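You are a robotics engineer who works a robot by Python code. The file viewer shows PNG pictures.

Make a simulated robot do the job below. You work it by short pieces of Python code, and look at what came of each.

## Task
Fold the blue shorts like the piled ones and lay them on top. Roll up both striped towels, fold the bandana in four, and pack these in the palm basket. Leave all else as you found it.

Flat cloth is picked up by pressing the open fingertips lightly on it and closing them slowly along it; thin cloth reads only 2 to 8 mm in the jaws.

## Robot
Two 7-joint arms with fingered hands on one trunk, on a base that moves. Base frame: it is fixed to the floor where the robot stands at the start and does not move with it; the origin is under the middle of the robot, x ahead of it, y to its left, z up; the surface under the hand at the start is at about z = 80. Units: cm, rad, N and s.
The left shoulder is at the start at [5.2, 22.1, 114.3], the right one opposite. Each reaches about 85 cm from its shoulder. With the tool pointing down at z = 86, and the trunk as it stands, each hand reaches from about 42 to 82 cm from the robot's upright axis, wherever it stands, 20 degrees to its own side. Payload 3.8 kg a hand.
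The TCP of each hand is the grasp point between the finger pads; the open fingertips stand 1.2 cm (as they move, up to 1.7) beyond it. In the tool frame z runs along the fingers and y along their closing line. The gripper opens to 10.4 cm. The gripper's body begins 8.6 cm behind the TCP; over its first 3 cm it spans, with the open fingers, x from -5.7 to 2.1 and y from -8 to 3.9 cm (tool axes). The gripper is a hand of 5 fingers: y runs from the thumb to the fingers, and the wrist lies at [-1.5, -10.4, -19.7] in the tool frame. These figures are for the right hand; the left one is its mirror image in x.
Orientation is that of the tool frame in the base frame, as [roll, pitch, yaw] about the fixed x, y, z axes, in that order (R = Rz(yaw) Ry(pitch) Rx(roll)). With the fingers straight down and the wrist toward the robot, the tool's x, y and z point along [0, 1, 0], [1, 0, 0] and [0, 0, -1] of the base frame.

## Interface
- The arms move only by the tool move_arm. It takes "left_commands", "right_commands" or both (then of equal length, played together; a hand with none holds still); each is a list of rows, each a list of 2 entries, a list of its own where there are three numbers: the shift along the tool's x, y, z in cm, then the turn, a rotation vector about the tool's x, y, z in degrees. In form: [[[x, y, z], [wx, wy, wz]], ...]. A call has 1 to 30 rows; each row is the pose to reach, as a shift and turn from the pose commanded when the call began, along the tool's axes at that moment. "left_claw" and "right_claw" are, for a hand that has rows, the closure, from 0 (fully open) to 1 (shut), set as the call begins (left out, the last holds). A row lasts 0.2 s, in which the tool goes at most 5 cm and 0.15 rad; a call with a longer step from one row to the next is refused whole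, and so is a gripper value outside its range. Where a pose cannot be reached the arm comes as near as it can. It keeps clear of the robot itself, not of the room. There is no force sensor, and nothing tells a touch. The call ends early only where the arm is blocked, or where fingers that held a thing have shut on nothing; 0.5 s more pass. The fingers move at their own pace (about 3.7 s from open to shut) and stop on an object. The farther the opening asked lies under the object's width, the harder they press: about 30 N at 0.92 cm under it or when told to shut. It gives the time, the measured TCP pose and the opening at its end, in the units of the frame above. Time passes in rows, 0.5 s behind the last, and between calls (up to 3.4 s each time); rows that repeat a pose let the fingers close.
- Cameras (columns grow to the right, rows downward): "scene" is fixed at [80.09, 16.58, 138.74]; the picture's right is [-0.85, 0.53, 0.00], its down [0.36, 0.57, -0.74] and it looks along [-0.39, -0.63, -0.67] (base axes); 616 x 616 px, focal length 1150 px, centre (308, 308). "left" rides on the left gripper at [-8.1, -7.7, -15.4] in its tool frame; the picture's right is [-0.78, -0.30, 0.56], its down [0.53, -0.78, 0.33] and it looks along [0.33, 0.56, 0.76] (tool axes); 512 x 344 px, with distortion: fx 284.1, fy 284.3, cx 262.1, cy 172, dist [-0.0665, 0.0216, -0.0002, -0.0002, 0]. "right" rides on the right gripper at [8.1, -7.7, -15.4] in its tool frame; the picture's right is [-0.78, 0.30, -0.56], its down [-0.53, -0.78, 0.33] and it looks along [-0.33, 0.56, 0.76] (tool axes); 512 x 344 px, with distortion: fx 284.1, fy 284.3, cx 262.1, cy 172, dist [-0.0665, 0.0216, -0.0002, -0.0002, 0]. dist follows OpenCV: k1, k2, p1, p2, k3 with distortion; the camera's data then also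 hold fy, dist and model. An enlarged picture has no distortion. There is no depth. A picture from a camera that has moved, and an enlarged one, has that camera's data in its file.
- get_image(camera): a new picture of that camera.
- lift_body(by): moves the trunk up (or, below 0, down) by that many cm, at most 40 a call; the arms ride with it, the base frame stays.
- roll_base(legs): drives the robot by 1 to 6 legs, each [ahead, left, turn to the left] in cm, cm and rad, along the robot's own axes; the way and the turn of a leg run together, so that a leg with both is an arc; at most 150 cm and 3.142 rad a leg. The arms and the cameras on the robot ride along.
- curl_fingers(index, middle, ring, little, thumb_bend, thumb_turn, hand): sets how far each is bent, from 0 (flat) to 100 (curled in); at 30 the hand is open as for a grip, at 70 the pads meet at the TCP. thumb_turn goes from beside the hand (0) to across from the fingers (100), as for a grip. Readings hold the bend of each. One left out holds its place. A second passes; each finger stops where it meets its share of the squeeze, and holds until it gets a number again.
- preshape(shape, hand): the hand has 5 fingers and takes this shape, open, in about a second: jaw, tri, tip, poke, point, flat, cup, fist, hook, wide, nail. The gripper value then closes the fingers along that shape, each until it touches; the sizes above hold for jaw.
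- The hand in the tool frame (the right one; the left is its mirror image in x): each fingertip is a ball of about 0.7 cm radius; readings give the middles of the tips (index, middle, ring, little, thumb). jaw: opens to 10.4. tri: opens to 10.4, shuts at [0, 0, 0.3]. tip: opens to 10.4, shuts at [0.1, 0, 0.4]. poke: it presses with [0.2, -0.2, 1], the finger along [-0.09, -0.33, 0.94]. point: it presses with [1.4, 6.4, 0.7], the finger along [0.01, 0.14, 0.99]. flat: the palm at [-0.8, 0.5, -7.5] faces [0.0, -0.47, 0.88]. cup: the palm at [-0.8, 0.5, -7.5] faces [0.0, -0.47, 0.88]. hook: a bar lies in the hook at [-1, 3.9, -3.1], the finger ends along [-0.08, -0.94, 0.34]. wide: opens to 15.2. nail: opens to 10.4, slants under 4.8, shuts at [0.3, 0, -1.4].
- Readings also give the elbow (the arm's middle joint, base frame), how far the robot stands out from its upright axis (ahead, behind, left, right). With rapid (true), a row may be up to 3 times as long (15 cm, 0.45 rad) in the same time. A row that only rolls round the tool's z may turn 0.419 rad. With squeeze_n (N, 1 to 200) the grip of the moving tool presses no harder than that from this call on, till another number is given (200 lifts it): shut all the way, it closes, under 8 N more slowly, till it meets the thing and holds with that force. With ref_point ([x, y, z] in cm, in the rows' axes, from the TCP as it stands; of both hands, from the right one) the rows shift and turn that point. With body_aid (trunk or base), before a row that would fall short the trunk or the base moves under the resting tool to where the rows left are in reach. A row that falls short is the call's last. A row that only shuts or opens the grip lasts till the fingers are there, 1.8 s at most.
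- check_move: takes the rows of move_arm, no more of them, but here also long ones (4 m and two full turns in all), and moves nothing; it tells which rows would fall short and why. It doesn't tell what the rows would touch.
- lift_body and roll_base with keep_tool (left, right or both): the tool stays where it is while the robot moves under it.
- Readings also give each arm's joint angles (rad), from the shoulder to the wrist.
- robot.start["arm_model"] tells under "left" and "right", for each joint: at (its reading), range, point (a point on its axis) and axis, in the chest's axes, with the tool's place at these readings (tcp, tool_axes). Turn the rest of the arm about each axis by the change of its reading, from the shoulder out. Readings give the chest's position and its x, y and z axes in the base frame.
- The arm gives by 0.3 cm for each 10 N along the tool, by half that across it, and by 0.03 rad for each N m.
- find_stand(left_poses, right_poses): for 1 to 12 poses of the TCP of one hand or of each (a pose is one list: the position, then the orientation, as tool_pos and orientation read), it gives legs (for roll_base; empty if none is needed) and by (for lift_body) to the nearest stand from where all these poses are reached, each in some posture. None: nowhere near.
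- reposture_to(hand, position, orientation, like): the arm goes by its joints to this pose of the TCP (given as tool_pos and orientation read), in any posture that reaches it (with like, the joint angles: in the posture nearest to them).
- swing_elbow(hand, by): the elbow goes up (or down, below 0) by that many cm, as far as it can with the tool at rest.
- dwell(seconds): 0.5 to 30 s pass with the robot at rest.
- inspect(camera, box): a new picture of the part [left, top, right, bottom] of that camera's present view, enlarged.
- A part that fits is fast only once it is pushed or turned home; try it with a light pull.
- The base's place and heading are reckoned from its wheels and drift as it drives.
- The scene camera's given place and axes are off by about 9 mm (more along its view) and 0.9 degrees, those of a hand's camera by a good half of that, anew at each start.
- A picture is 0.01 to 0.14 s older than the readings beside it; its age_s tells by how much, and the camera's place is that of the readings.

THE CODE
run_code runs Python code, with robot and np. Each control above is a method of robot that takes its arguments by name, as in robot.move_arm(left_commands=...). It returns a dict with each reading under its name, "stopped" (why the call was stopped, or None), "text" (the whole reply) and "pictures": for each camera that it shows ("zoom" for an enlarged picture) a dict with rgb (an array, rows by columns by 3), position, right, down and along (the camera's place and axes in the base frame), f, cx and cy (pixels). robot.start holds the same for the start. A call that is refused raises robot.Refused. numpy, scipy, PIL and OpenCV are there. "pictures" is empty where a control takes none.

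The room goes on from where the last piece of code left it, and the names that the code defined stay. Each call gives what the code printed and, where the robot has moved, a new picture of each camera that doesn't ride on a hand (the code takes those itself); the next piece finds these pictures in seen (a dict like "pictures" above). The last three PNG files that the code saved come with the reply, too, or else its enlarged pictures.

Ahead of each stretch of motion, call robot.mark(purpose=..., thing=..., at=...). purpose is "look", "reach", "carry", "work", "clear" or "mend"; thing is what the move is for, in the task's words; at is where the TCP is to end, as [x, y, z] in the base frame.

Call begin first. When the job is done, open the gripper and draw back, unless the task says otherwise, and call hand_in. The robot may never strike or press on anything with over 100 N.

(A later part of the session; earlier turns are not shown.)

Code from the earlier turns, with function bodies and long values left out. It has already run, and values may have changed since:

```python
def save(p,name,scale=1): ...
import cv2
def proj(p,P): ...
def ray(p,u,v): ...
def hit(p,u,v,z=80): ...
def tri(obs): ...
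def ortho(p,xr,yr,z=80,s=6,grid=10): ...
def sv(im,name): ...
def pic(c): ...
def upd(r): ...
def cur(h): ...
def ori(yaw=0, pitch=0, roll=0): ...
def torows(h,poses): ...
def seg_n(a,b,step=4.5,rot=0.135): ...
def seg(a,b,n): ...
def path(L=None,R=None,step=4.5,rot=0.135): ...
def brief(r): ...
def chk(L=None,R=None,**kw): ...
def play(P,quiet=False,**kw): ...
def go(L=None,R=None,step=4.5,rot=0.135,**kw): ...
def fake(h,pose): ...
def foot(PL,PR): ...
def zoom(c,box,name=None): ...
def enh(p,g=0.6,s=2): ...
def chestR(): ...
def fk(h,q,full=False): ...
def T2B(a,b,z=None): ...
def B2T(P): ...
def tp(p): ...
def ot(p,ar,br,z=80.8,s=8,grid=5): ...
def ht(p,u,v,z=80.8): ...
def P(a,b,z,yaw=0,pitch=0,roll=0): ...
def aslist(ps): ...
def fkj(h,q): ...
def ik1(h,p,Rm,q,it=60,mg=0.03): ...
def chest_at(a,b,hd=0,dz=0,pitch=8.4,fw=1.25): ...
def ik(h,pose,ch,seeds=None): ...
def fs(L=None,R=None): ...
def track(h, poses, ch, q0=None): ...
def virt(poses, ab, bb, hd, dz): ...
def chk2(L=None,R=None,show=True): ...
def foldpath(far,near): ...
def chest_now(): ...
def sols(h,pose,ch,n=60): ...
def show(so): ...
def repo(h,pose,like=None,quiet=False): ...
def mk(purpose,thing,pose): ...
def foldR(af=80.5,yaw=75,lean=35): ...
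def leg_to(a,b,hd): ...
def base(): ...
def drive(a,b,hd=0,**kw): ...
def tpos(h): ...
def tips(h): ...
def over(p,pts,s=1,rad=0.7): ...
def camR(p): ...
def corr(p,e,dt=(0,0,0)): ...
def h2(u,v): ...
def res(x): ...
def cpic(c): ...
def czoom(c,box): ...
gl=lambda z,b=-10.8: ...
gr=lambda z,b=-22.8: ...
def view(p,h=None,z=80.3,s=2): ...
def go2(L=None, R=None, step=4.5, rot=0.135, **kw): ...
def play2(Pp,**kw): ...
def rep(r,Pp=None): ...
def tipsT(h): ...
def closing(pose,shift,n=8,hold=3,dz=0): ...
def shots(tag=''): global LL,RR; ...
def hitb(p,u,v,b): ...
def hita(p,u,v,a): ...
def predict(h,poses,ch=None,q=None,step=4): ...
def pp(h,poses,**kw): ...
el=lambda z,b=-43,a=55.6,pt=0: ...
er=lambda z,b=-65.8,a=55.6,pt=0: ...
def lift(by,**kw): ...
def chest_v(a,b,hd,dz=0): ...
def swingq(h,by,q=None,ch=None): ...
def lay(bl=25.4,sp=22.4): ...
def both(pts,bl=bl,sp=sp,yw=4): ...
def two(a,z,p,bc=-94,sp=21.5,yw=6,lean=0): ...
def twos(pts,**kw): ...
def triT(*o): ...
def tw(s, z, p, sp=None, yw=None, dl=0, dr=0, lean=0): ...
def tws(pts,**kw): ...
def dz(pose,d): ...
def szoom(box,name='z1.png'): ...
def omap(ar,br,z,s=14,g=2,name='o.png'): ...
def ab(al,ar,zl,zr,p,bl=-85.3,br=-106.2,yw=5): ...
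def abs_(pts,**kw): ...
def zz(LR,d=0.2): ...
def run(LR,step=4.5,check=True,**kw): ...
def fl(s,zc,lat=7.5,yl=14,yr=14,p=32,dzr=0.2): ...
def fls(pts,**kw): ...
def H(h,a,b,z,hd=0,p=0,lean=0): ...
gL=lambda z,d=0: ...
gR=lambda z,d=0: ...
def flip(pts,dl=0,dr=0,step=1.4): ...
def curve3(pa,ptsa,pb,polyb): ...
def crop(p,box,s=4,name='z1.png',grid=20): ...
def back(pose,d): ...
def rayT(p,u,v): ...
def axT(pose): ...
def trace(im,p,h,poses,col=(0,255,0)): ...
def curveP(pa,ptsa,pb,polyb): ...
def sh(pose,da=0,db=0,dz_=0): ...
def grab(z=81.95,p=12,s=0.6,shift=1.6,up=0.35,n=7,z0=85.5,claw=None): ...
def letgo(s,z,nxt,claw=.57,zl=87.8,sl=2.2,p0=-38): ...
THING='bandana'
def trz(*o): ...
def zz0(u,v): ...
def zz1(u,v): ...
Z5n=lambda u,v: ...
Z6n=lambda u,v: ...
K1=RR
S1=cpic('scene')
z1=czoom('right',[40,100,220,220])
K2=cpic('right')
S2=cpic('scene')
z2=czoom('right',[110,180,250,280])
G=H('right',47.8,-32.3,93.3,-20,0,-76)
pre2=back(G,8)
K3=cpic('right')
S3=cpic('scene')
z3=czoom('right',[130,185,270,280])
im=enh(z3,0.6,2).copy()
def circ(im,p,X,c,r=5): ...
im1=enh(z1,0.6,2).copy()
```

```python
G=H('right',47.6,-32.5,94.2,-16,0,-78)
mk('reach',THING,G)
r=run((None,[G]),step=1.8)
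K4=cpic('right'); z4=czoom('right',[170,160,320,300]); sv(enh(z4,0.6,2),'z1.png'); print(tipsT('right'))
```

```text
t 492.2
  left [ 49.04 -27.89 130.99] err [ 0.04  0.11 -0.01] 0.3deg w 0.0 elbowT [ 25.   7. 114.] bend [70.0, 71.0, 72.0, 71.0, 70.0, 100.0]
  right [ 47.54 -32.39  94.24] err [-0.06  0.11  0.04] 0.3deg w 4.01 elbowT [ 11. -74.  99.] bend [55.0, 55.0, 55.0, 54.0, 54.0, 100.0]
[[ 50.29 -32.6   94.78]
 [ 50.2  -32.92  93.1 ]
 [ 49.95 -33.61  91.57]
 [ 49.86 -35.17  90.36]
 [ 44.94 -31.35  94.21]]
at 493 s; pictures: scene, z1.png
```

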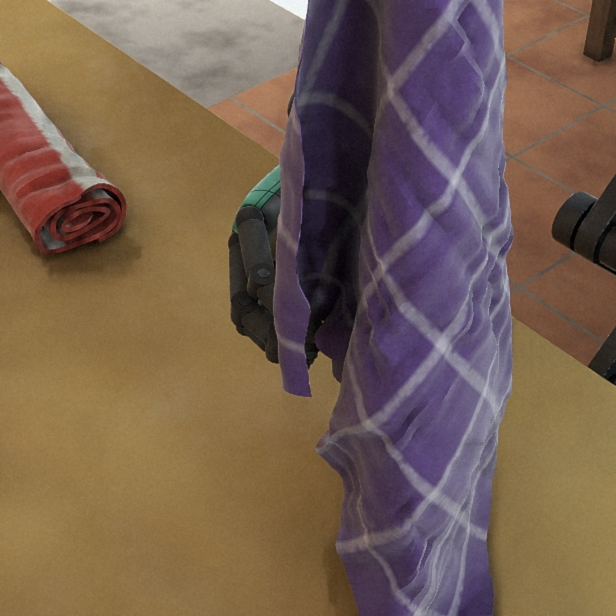

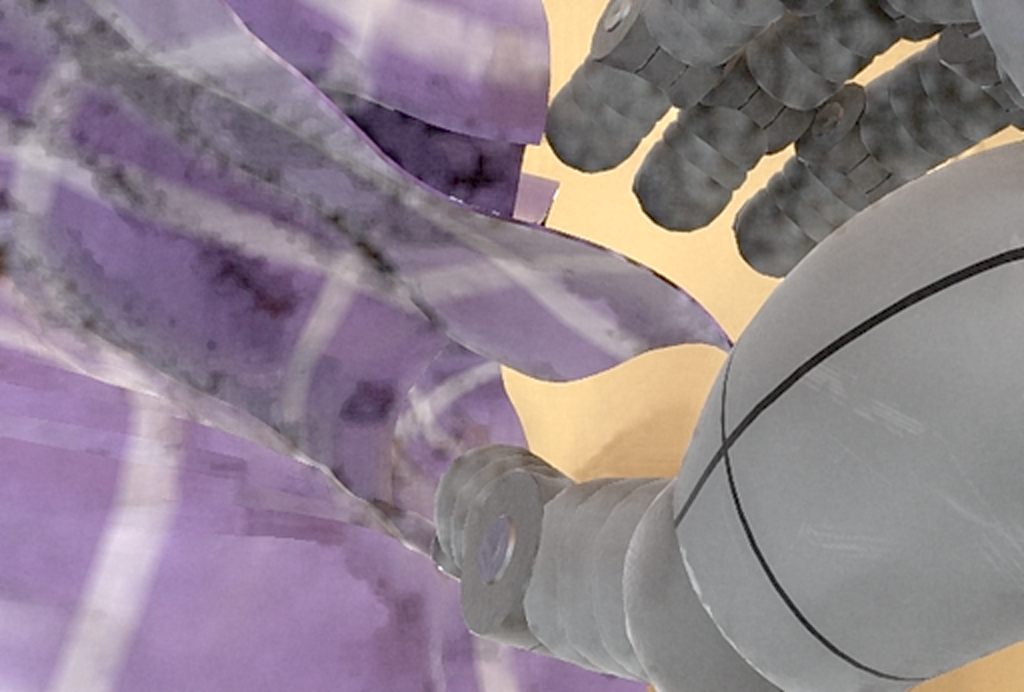

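```python
print('line2 end',triT((z3,636,402),(z4,628,358)),'cross',triT((z3,470,308),(z4,503,268)),'far corner',triT((z3,497,172),(z4,541,143)))
X=triT((z3,636,402),(z4,628,358))[0]
assert X[1]<-31.0, 'too deep'
r=play2({'right':[G]*3},right_claw=1)
z5=czoom('right',[170,160,320,300]); sv(enh(z5,0.6,2),'z1.png'); print(tipsT('right'))
```

```text
line2 end (array([ 50.83, -29.09,  89.91]), array([0.14, 0.14])) cross (array([ 50.67, -29.08,  93.08]), array([0.08, 0.08])) far corner (array([ 50.72, -31.51,  94.85]), array([0.03, 0.03]))
Traceback (most recent call last):
  File "code204", line 3, in <module>
    assert X[1]<-31.0, 'too deep'
           ^^^^^^^^^^
AssertionError: too deep
at 493 s; pictures: none, as the robot has not moved
```

```python
zs=czoom('scene',[250,270,380,420]); ims=enh(zs,0.5,1.5).copy()
def line(im,p,q,u,v,s,zs_,c):
    for z in zs_:
        X=ht(q,*h2(u,v),z); w=(proj(p,T2B(*X))+0.5)*s
        cv2.circle(im,(int(w[0]),int(w[1])),3,c,-1); cv2.putText(im,str(z),(int(w[0])+5,int(w[1])),0,0.45,c,1)
line(ims,zs,z4,541,143,1.5,range(93,99),(255,0,0))
line(ims,zs,z4,560,381,1.5,range(89,96),(0,255,0))
line(ims,zs,z4,731,349,1.5,range(88,94),(0,255,255))
for X in tips('right'):
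    w=(proj(zs,X)+0.5)*1.5; cv2.circle(ims,(int(w[0]),int(w[1])),8,(255,255,0),1)
sv(ims,'z2.png')
```

```text
at 493 s; pictures: z2.png
```

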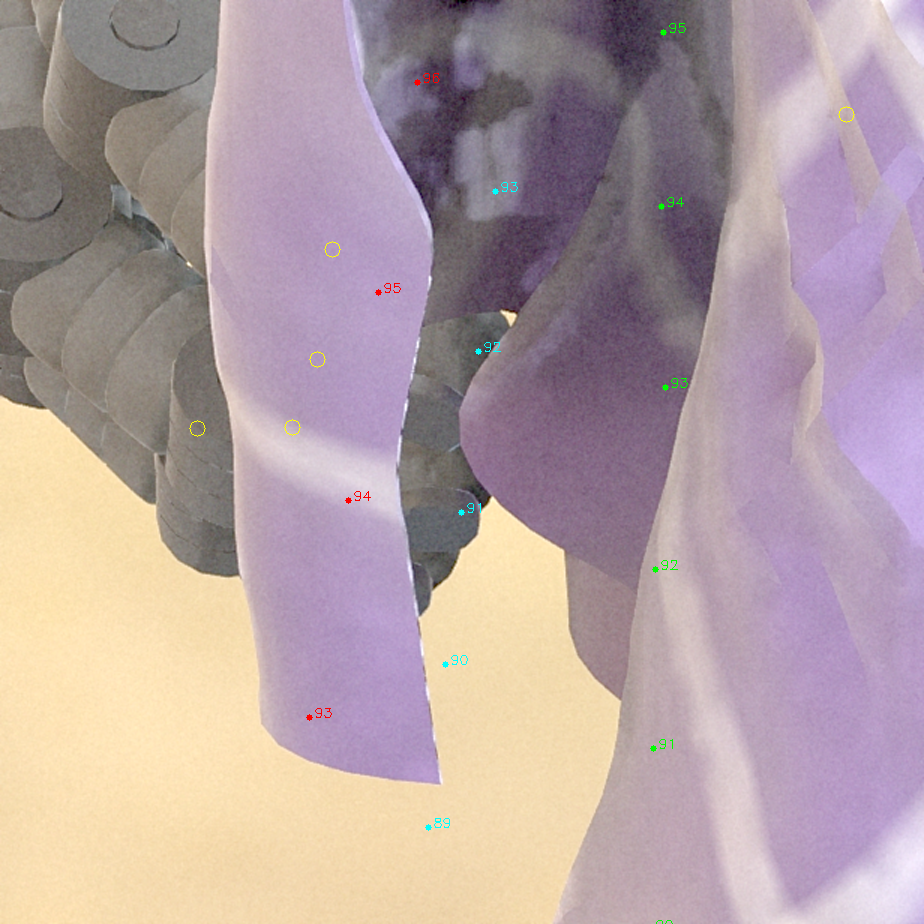

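```python
S4=cpic('scene'); z4b=czoom('right',[170,160,320,300]); K4b=cpic('right')
cr=[cv2.resize(enh(S,0.5,1)[280:420,270:370],None,fx=4.5,fy=4.5,interpolation=cv2.INTER_CUBIC) for S in (S1,S2,S3,S4)]
sv(np.hstack(cr),'s.png'); sv(enh(z4b,0.6,2),'z1.png'); sv(enh(K4b,0.6,2),'r.png')
```

```text
at 493 s; pictures: s.png, z1.png, r.png
```

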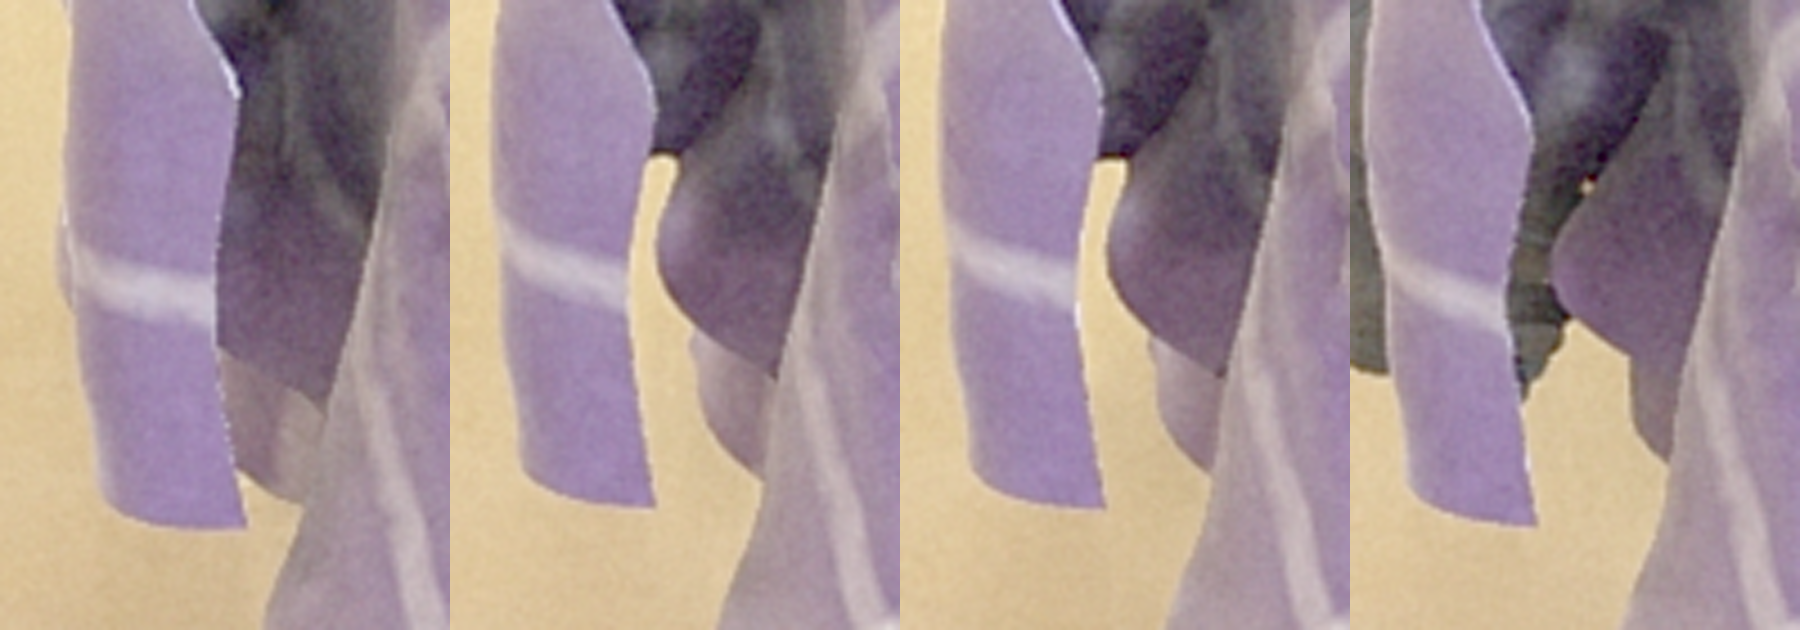

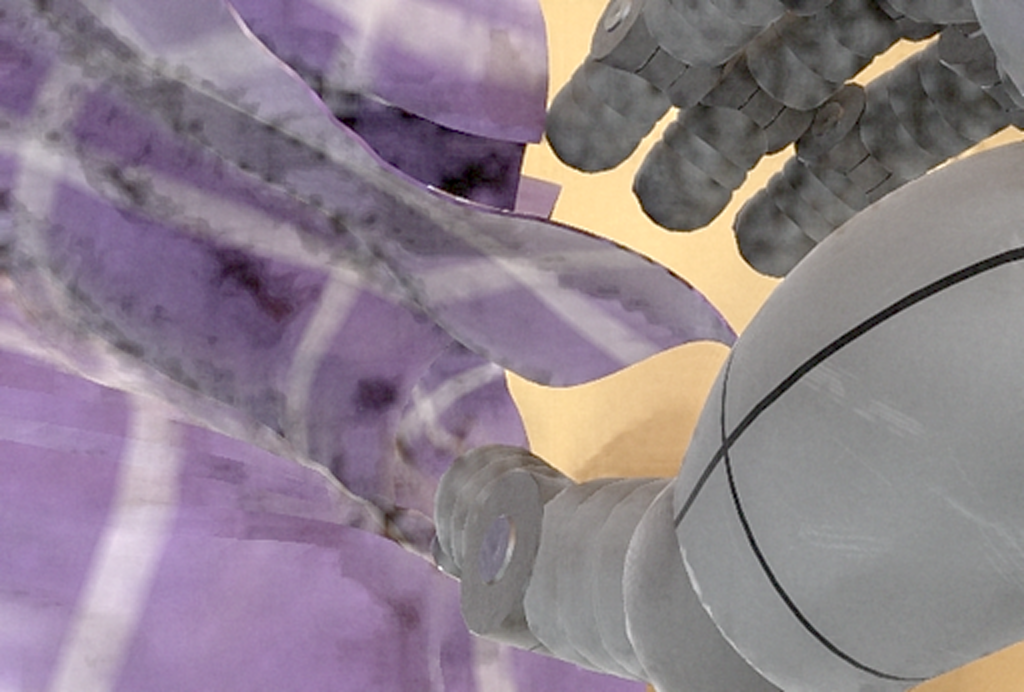

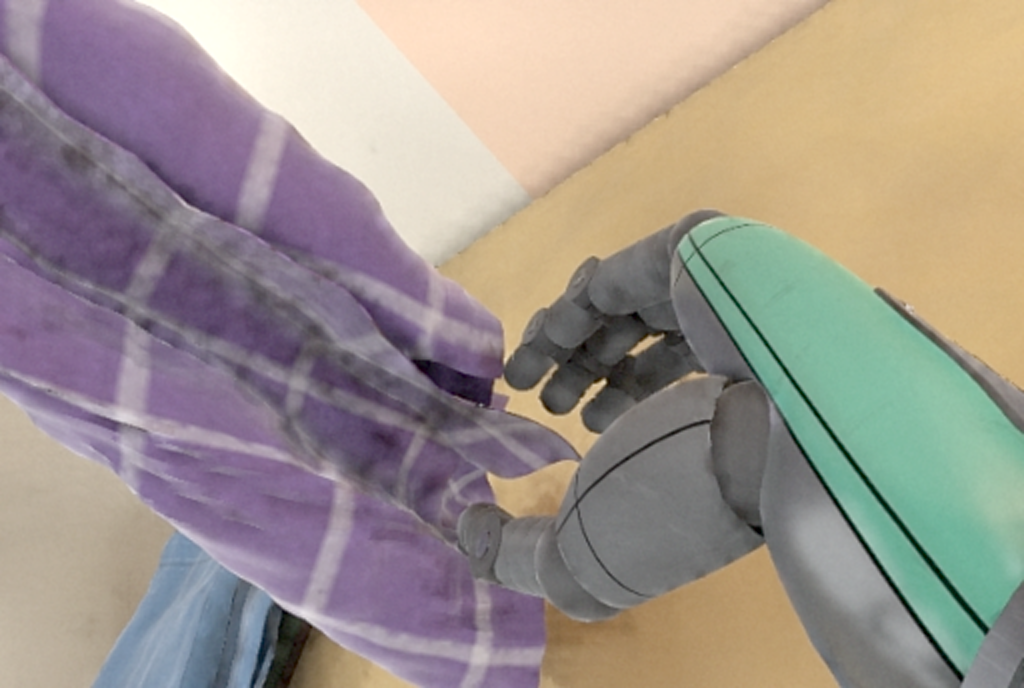

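```python
G2=sh(back(G,-0.4),0.2,0,0)
r=play2({'right':[G2]*3},right_claw=1)
z5=czoom('right',[170,160,320,300]); sv(enh(z5,0.6,2),'z1.png'); print(tipsT('right'))
```

```text
t 494.1
  left [ 49.03 -27.89 130.98] err [ 0.03  0.11 -0.02] 0.3deg w 0.0 elbowT [ 25.   7. 114.] bend [70.0, 71.0, 72.0, 71.0, 70.0, 100.0]
  right [ 47.84 -32.04  94.11] err [-0.07  0.09 -0.01] 0.2deg w 1.79 elbowT [ 12. -73.  99.] bend [63.0, 65.0, 67.0, 65.0, 62.0, 100.0]
[[ 49.51 -31.97  94.64]
 [ 49.12 -32.27  92.92]
 [ 48.75 -32.8   91.44]
 [ 48.98 -34.44  90.15]
 [ 46.25 -31.27  94.07]]
at 494 s; pictures: scene, z1.png
```

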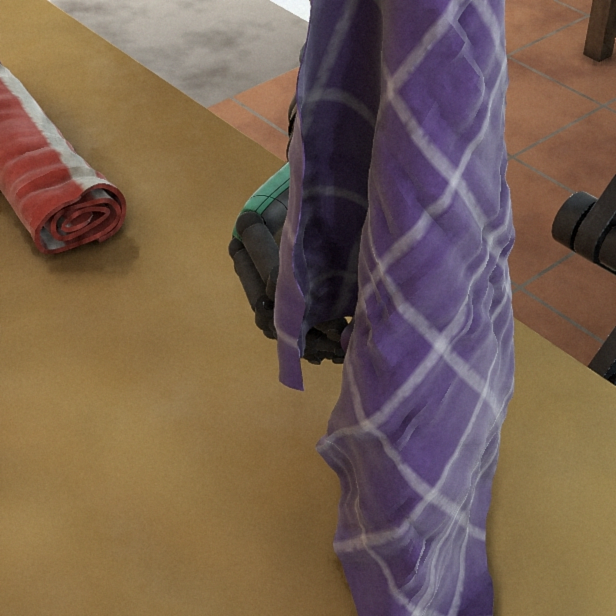

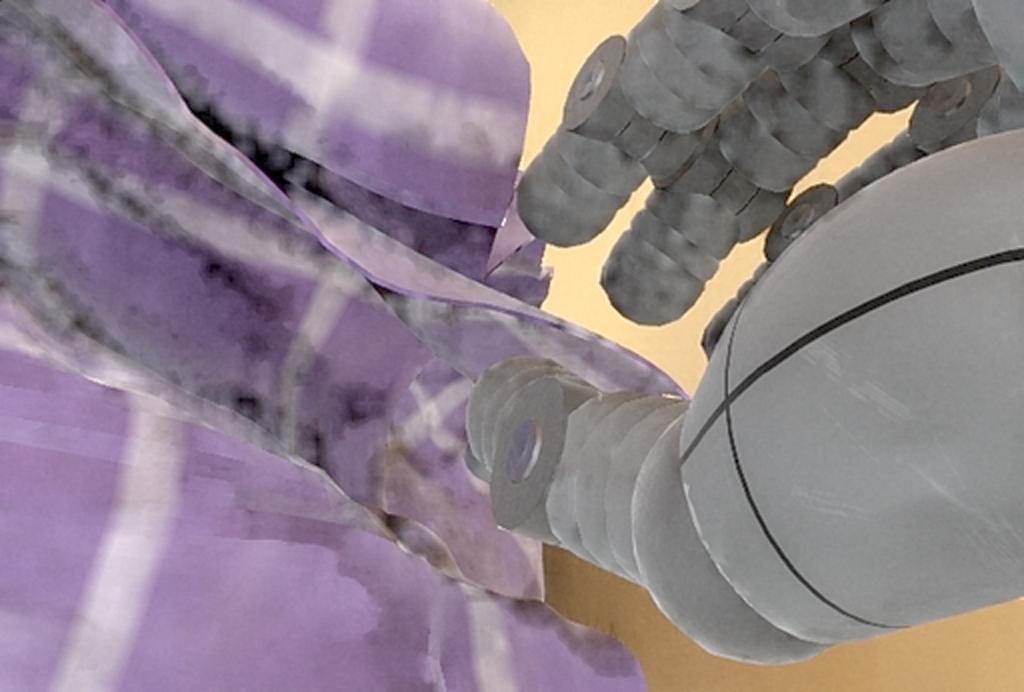

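```python
r=robot.get_image(camera='right'); upd(r); rep(r)
z5=czoom('right',[190,170,320,280]); sv(enh(z5,0.6,2),'z1.png'); print(tipsT('right'))
zs=szoom([250,270,380,420],'z2.png')
```

```text
Traceback (most recent call last):
  File "code208", line 1, in <module>
    r=robot.get_image(camera='right'); upd(r); rep(r)
                                               ~~~^^^
  File "code28", line 26, in rep
    print('t',r['time'])
              ~^^^^^^^^
KeyError: 'time'
at 498 s; pictures: none, as the robot has not moved
```

```python
z5=czoom('right',[190,170,320,280]); sv(enh(z5,0.6,2),'z1.png')
zs=szoom([250,270,380,420],'z2.png'); print({k:v for k,v in r.items() if k!='pictures'})
```

```text
{'stopped': None, 'text': 'taken', 'taken': ''}
at 501 s; pictures: z1.png, z2.png
```

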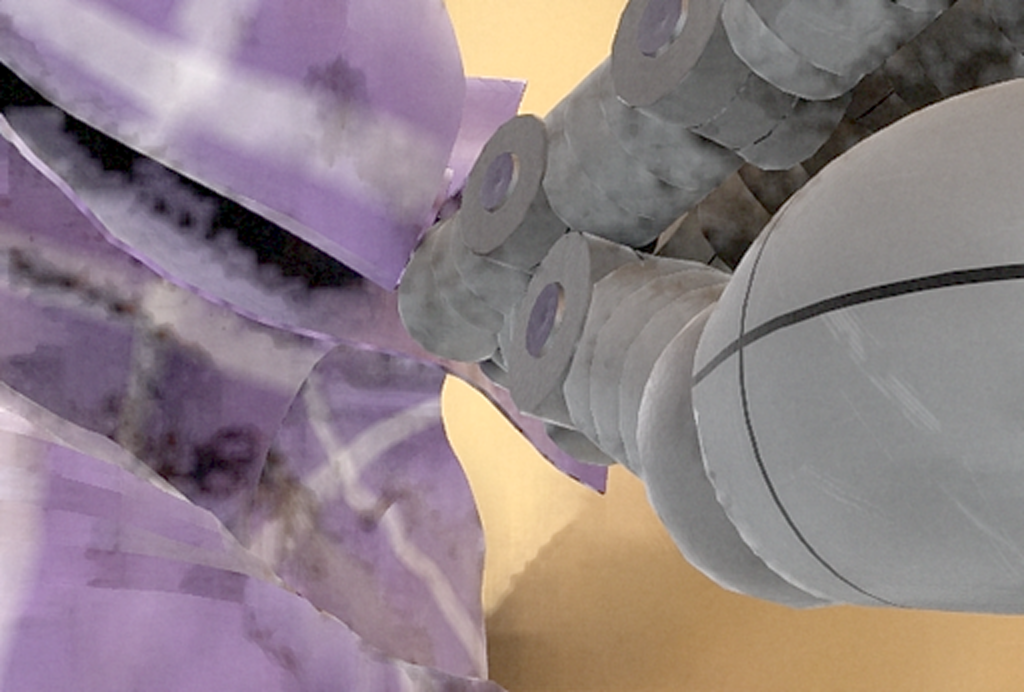

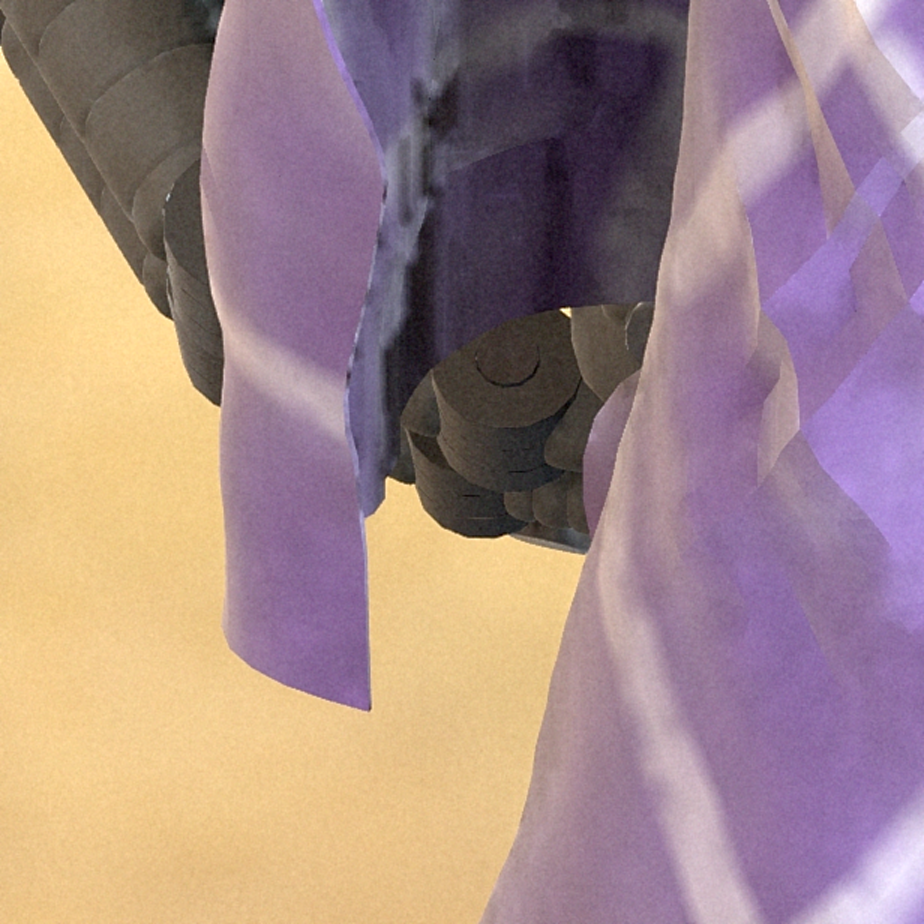

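```python
p0,R0_=cur('right')
o=np.asarray(z5['position']); d=ray(z5,*h2(502,182)); n=R0_.apply([1,0,0])
for xo in (1.2,1.4,1.6):
    X=o+d*((p0+n*xo-o)@n)/(d@n); print(xo,'disc tool',R0_.inv().apply(X-p0).round(2),B2T(X).round(2),'scene px',((proj(zs,X)+0.5)*1.5).round(), 'seen (507,358)')
print(zs['f'],np.linalg.norm(X-zs['position']))
```

```text
1.2 disc tool [ 1.2   1.29 -0.05] [ 49.13 -32.2   95.29] scene px [457. 175.] seen (507,358)
1.4 disc tool [ 1.4   1.03 -0.5 ] [ 48.77 -32.51  95.58] scene px [464. 118.] seen (507,358)
1.6 disc tool [ 1.6   0.77 -0.94] [ 48.42 -32.82  95.87] scene px [471.  61.] seen (507,358)
4720.5 65.38251953724733
at 501 s; pictures: none, as the robot has not moved
```

```python
def shp(p,dx=0.55,dy=0.92):
    q=dict(p); q['position']=np.asarray(p['position'])-np.asarray(p['right'])*dx-np.asarray(p['down'])*dy; return q
S4c=shp(S4); s=7
im=cv2.resize(enh(S4,0.5,1)[280:410,270:400],None,fx=s,fy=s,interpolation=cv2.INTER_CUBIC)
cols=[(255,0,0),(255,128,0),(0,255,0),(0,255,255),(0,0,255),(255,0,255),(255,255,255)]
for (u,v),c in zip([(738,345),(680,345),(630,365),(555,387),(450,340),(560,222),(560,183)],cols):
    for z in np.arange(89,96.1,1):
        X=ht(z4b,*h2(u,v),z); w=(proj(S4c,T2B(*X))+0.5-[270,280])*s
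        cv2.circle(im,(int(w[0]),int(w[1])),3,c,-1); cv2.putText(im,str(int(z)),(int(w[0])+4,int(w[1])),0,0.4,c,1)
for X in [(50.29,-32.6,94.78),(50.2,-32.92,93.1),(49.95,-33.61,91.57),(49.86,-35.17,90.36)]:
    w=(proj(S4c,T2B(*X))+0.5-[270,280])*s; cv2.circle(im,(int(w[0]),int(w[1])),int(0.7*1150/65*s),(255,255,0),1)
sv(im,'s.png')
print('far corner now',trz((shp(zs),370/1.5,710/1.5),(z5,*h2(527,80))))
```

```text
far corner now ([52.8, -30.3, 93.5], [0.23, 0.23])
at 501 s; pictures: s.png
```

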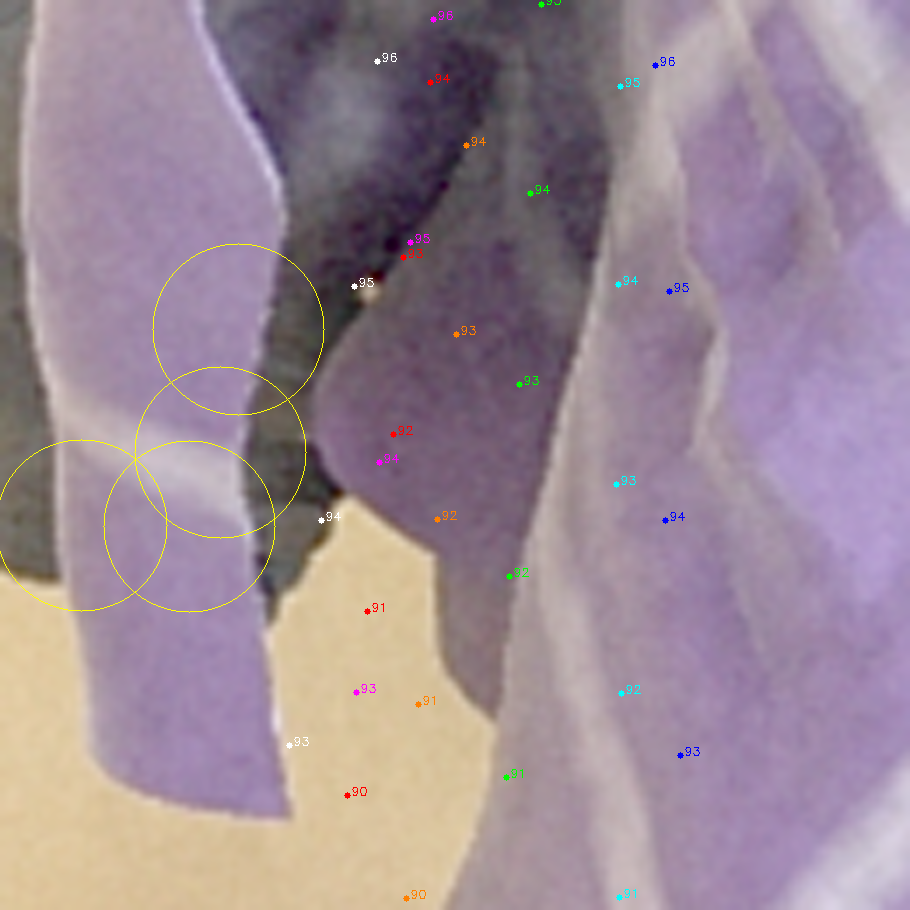

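```python
G3a=H('right',48.2,-32.9,93.7,-20,0,-78)
mk('mend',THING,G3a)
r=play2({'right':[G3a]*7},right_claw=.64)
z6=czoom('right',[170,160,320,300]); sv(enh(z6,0.6,2),'z1.png'); print(tipsT('right'))
zs6=szoom([250,270,380,420],'z2.png')
```

```text
t 502.5
  left [ 49.02 -27.89 130.99] err [ 0.02  0.11 -0.01] 0.3deg w 0.0 elbowT [ 25.   7. 114.] bend [70.0, 71.0, 72.0, 71.0, 70.0, 100.0]
  right [ 48.13 -32.8   93.65] err [-0.07  0.1  -0.05] 0.4deg w 3.57 elbowT [ 11. -73.  97.] bend [55.0, 55.0, 56.0, 55.0, 56.0, 100.0]
[[ 50.77 -33.22  94.13]
 [ 50.63 -33.52  92.51]
 [ 50.39 -34.26  90.99]
 [ 50.07 -35.67  89.81]
 [ 45.67 -31.64  93.63]]
at 503 s; pictures: scene, z1.png, z2.png
```

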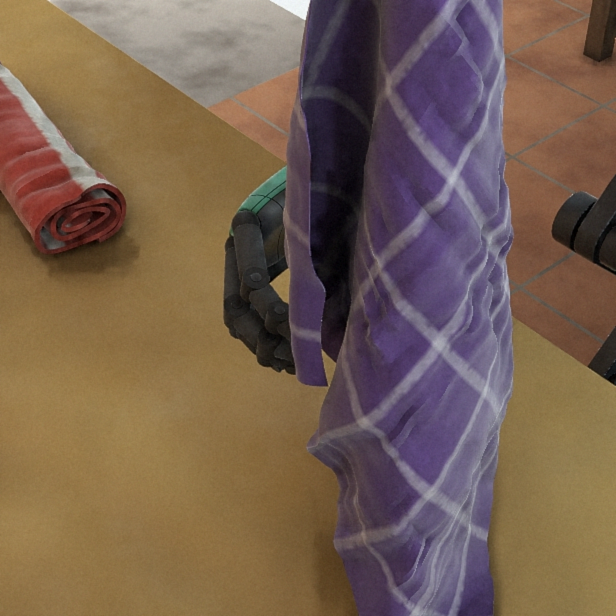

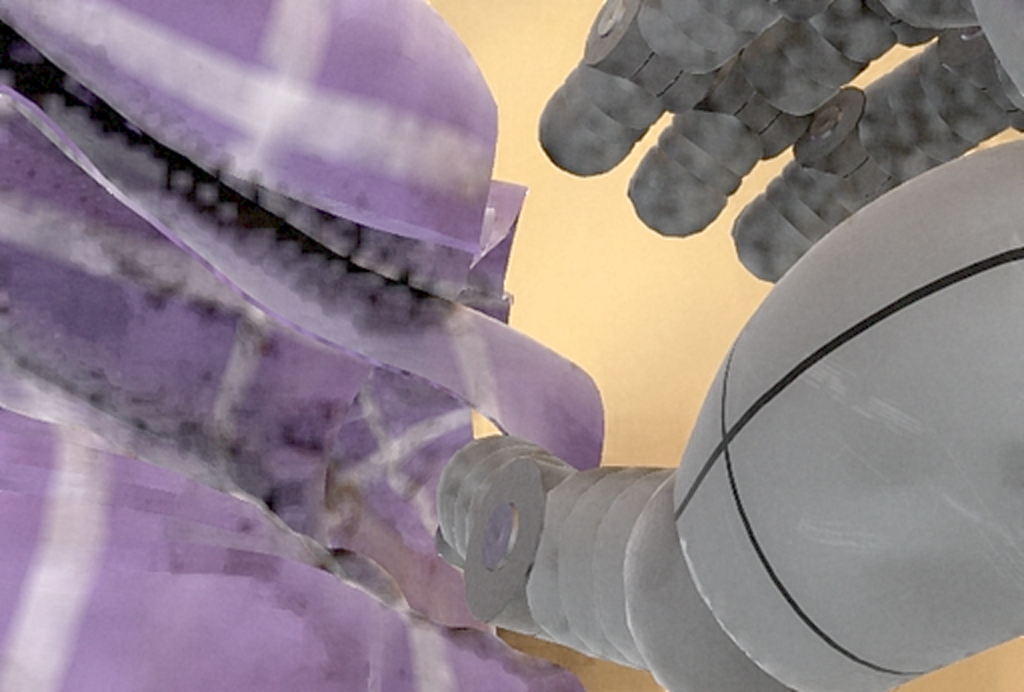

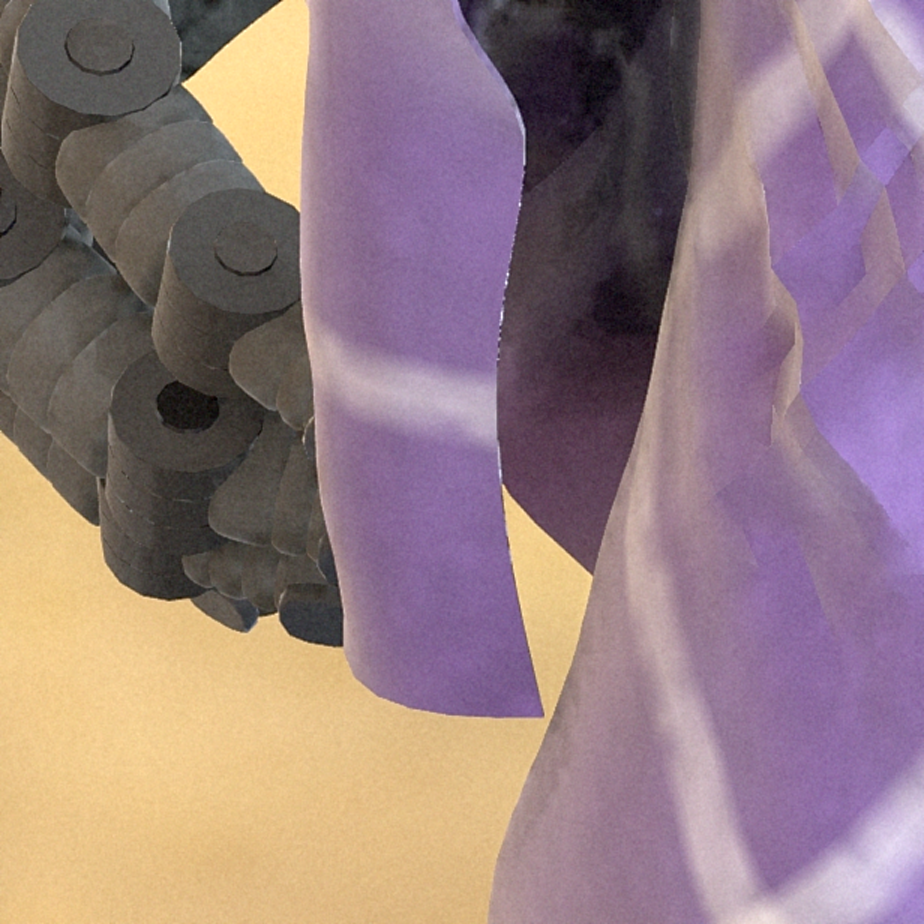

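```python
z6=czoom('right',[170,160,320,300]); sv(enh(z6,0.6,2),'z1.png')
zs6=szoom([250,270,380,420],'z2.png'); K6=cpic('right'); sv(enh(K6,0.6,2),'r.png')
```

```text
at 503 s; pictures: z1.png, z2.png, r.png
```

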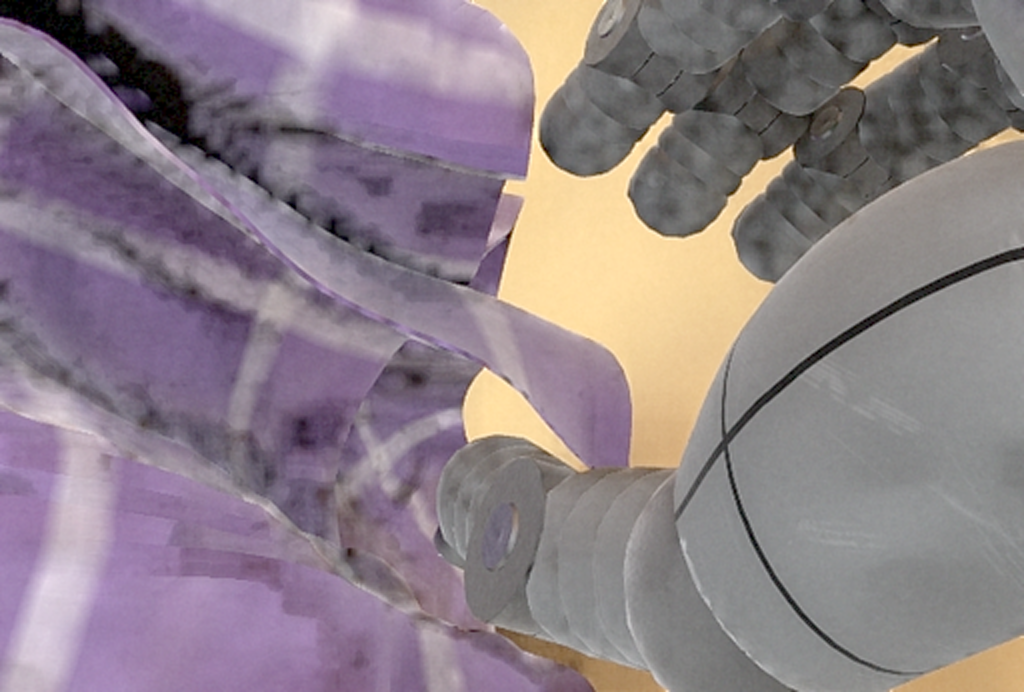

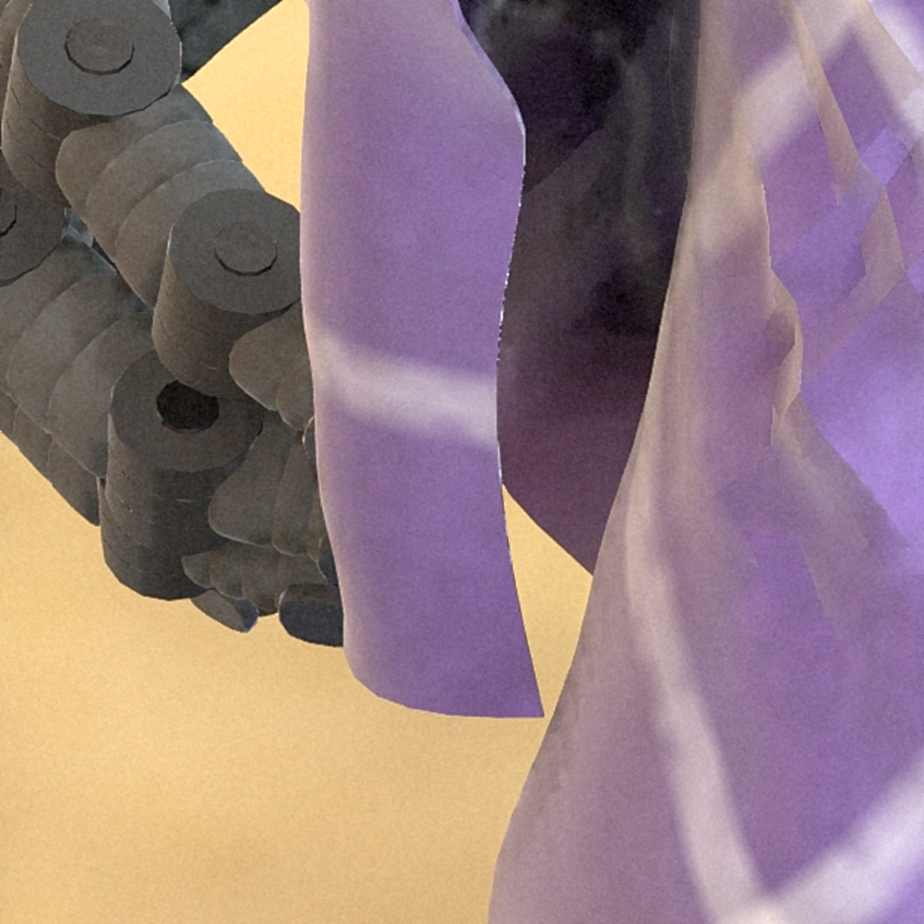

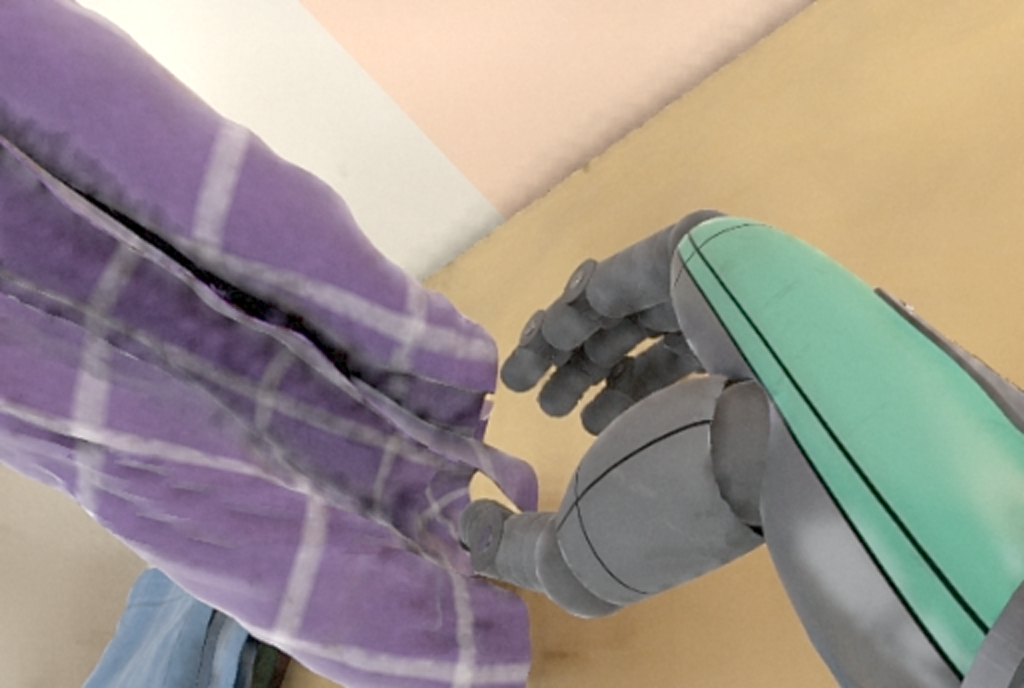

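```python
r=upd(robot.dwell(seconds=1.0))
z7=czoom('right',[170,160,320,300]); sv(enh(z7,0.6,2),'z1.png')
zs7=szoom([250,270,380,420],'z2.png')
```

```text
at 505 s; pictures: scene, z1.png, z2.png
```

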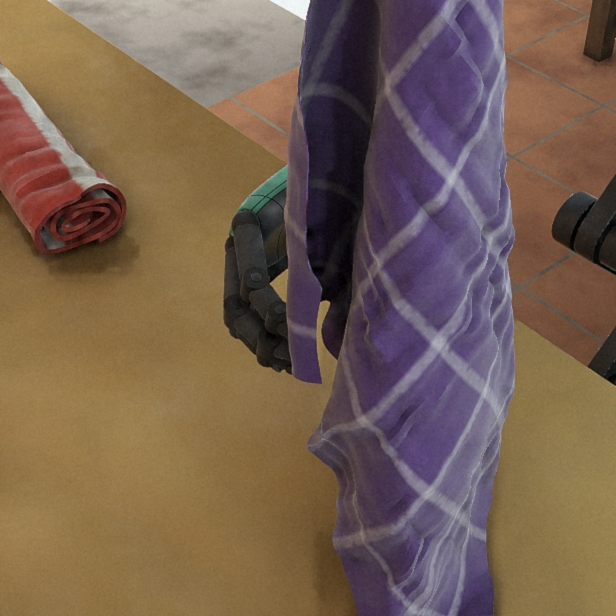

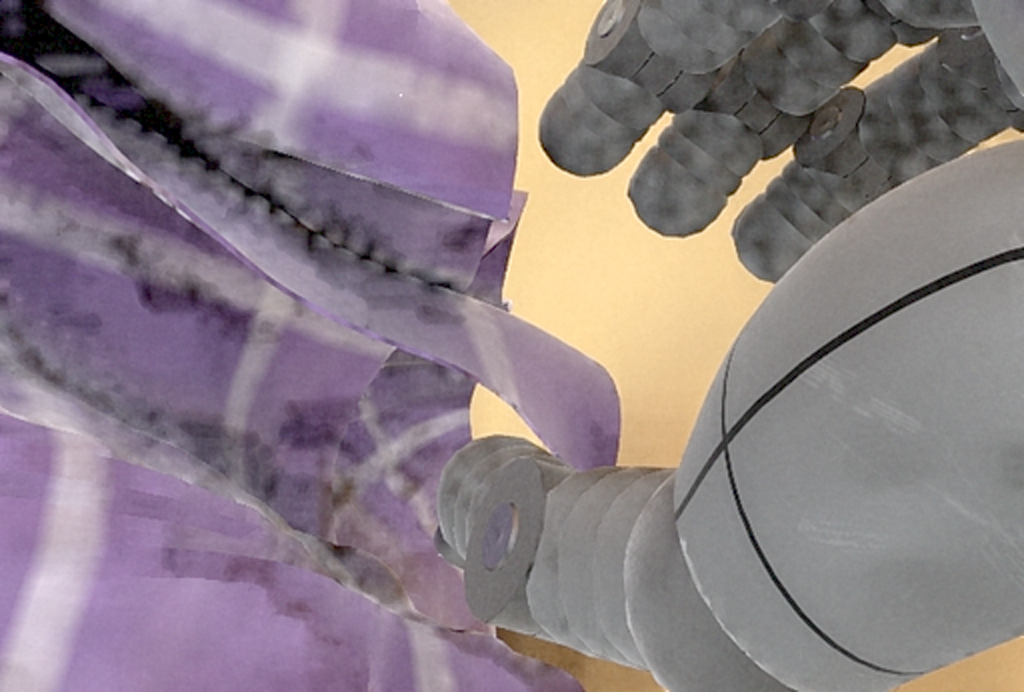

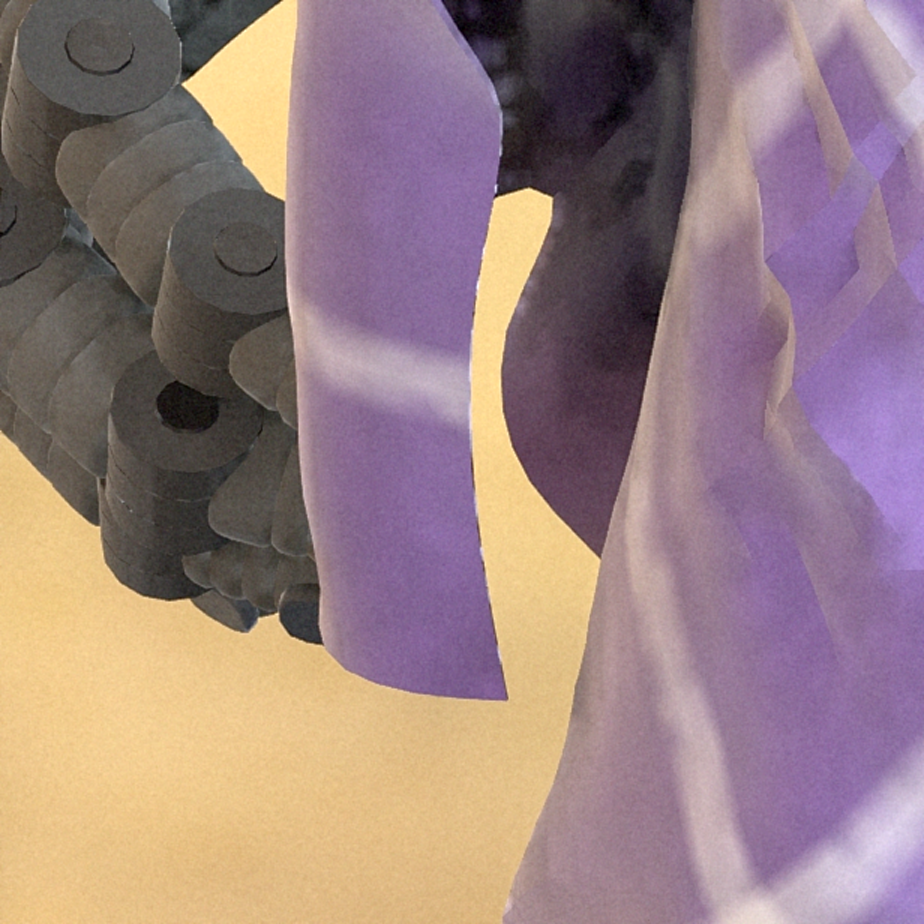

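```python
p0,R0_=cur('right'); n=R0_.apply([1,0,0])
o=np.asarray(z7['position']); d=ray(z7,*h2(607,20))
for xo in (1.2,1.4,1.6):
    X=o+d*((p0+n*xo-o)@n)/(d@n); print(xo,'disc tool',R0_.inv().apply(X-p0).round(2),B2T(X).round(2),'scene px',((proj(zs7,X)+0.5)*1.5).round(), 'seen (246,252)')
print([R0_.inv().apply(t-p0).round(2) for t in tips('right')])
print([((proj(zs7,t)+0.5)*1.5).round() for t in tips('right')])
print([((proj(z7,t)+0.5)*2).round() for t in tips('right')])
zc=shp(zs7,0.65,1.0)
print('fold bottom',trz((zc,510/1.5,440/1.5),(z7,*h2(610,375))))
print('far corner',trz((zc,507/1.5,700/1.5),(z7,*h2(528,192))))
print('arch',trz((zc,528/1.5,187/1.5),(z7,*h2(503,220))))
```

```text
1.2 disc tool [1.2  4.37 0.3 ] [ 52.44 -33.77  94.75] scene px [ 70. 289.] seen (246,252)
1.4 disc tool [ 1.4   4.02 -0.16] [ 51.97 -34.04  95.04] scene px [ 91. 228.] seen (246,252)
1.6 disc tool [ 1.6   3.67 -0.61] [ 51.51 -34.3   95.33] scene px [112. 168.] seen (246,252)
[array([0.58, 2.62, 0.39]), array([-1.07,  2.6 ,  0.4 ]), array([-2.72,  2.63, -0.05]), array([-4.17,  2.81, -1.22]), array([ 0.03, -2.71,  0.27])]
[array([249., 290.]), array([242., 393.]), array([214., 456.]), array([149., 452.]), array([767., 178.])]
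[array([602., 141.]), array([690., 201.]), array([794., 247.]), array([923., 267.]), array([514., 522.])]
fold bottom ([48.5, -32.5, 92.6], [0.44, 0.44])
far corner ([51.6, -30.4, 93.0], [0.52, 0.52])
arch ([48.4, -32.9, 95.6], [0.02, 0.02])
at 505 s; pictures: none, as the robot has not moved
```

```python
zc=shp(zs7,1.25,0.7)
print('fold bottom',trz((zc,510/1.5,440/1.5),(z7,*h2(610,375))))
print('far corner',trz((zc,507/1.5,700/1.5),(z7,*h2(528,192))))
print('arch',trz((zc,528/1.5,187/1.5),(z7,*h2(503,220))))
print('bottom edge',trz((zc,600/1.5,555/1.5),(z7,*h2(618,465))))
for uv in [(400,345),(470,375),(550,450)]:
    print(uv,[ht(z7,*h2(*uv),z).tolist() for z in (93,94,95,96,97)])
S4c=shp(S4,1.25,0.7)
print('old nose',trz((S4c,270+315/7,280+410/7),(z4b,*h2(640,255))))
```

```text
fold bottom ([48.9, -32.5, 92.4], [0.72, 0.72])
far corner ([52.1, -30.4, 92.9], [0.25, 0.25])
arch ([48.9, -32.9, 95.4], [0.29, 0.29])
bottom edge ([48.4, -31.7, 91.2], [0.74, 0.74])
(400, 345) [[50.3, -28.1, 93.0], [49.1, -29.3, 94.0], [47.9, -30.6, 95.0], [46.8, -31.9, 96.0], [45.6, -33.2, 97.0]]
(470, 375) [[48.9, -29.8, 93.0], [47.9, -30.9, 94.0], [46.8, -32.0, 95.0], [45.8, -33.2, 96.0], [44.7, -34.3, 97.0]]
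(550, 450) [[47.0, -31.5, 93.0], [46.1, -32.5, 94.0], [45.2, -33.5, 95.0], [44.4, -34.4, 96.0], [43.5, -35.4, 97.0]]
old nose ([49.8, -32.5, 93.2], [0.5, 0.5])
at 505 s; pictures: none, as the robot has not moved
```

```python
z7=czoom('right',[170,160,320,300]); zs7=czoom('scene',[250,270,380,420]); zc=shp(zs7,1.25,0.7)
sv(enh(z7,0.6,2),'z1.png'); sv(enh(zs7,0.45,1.5),'z2.png')
```

```text
at 505 s; pictures: z1.png, z2.png
```

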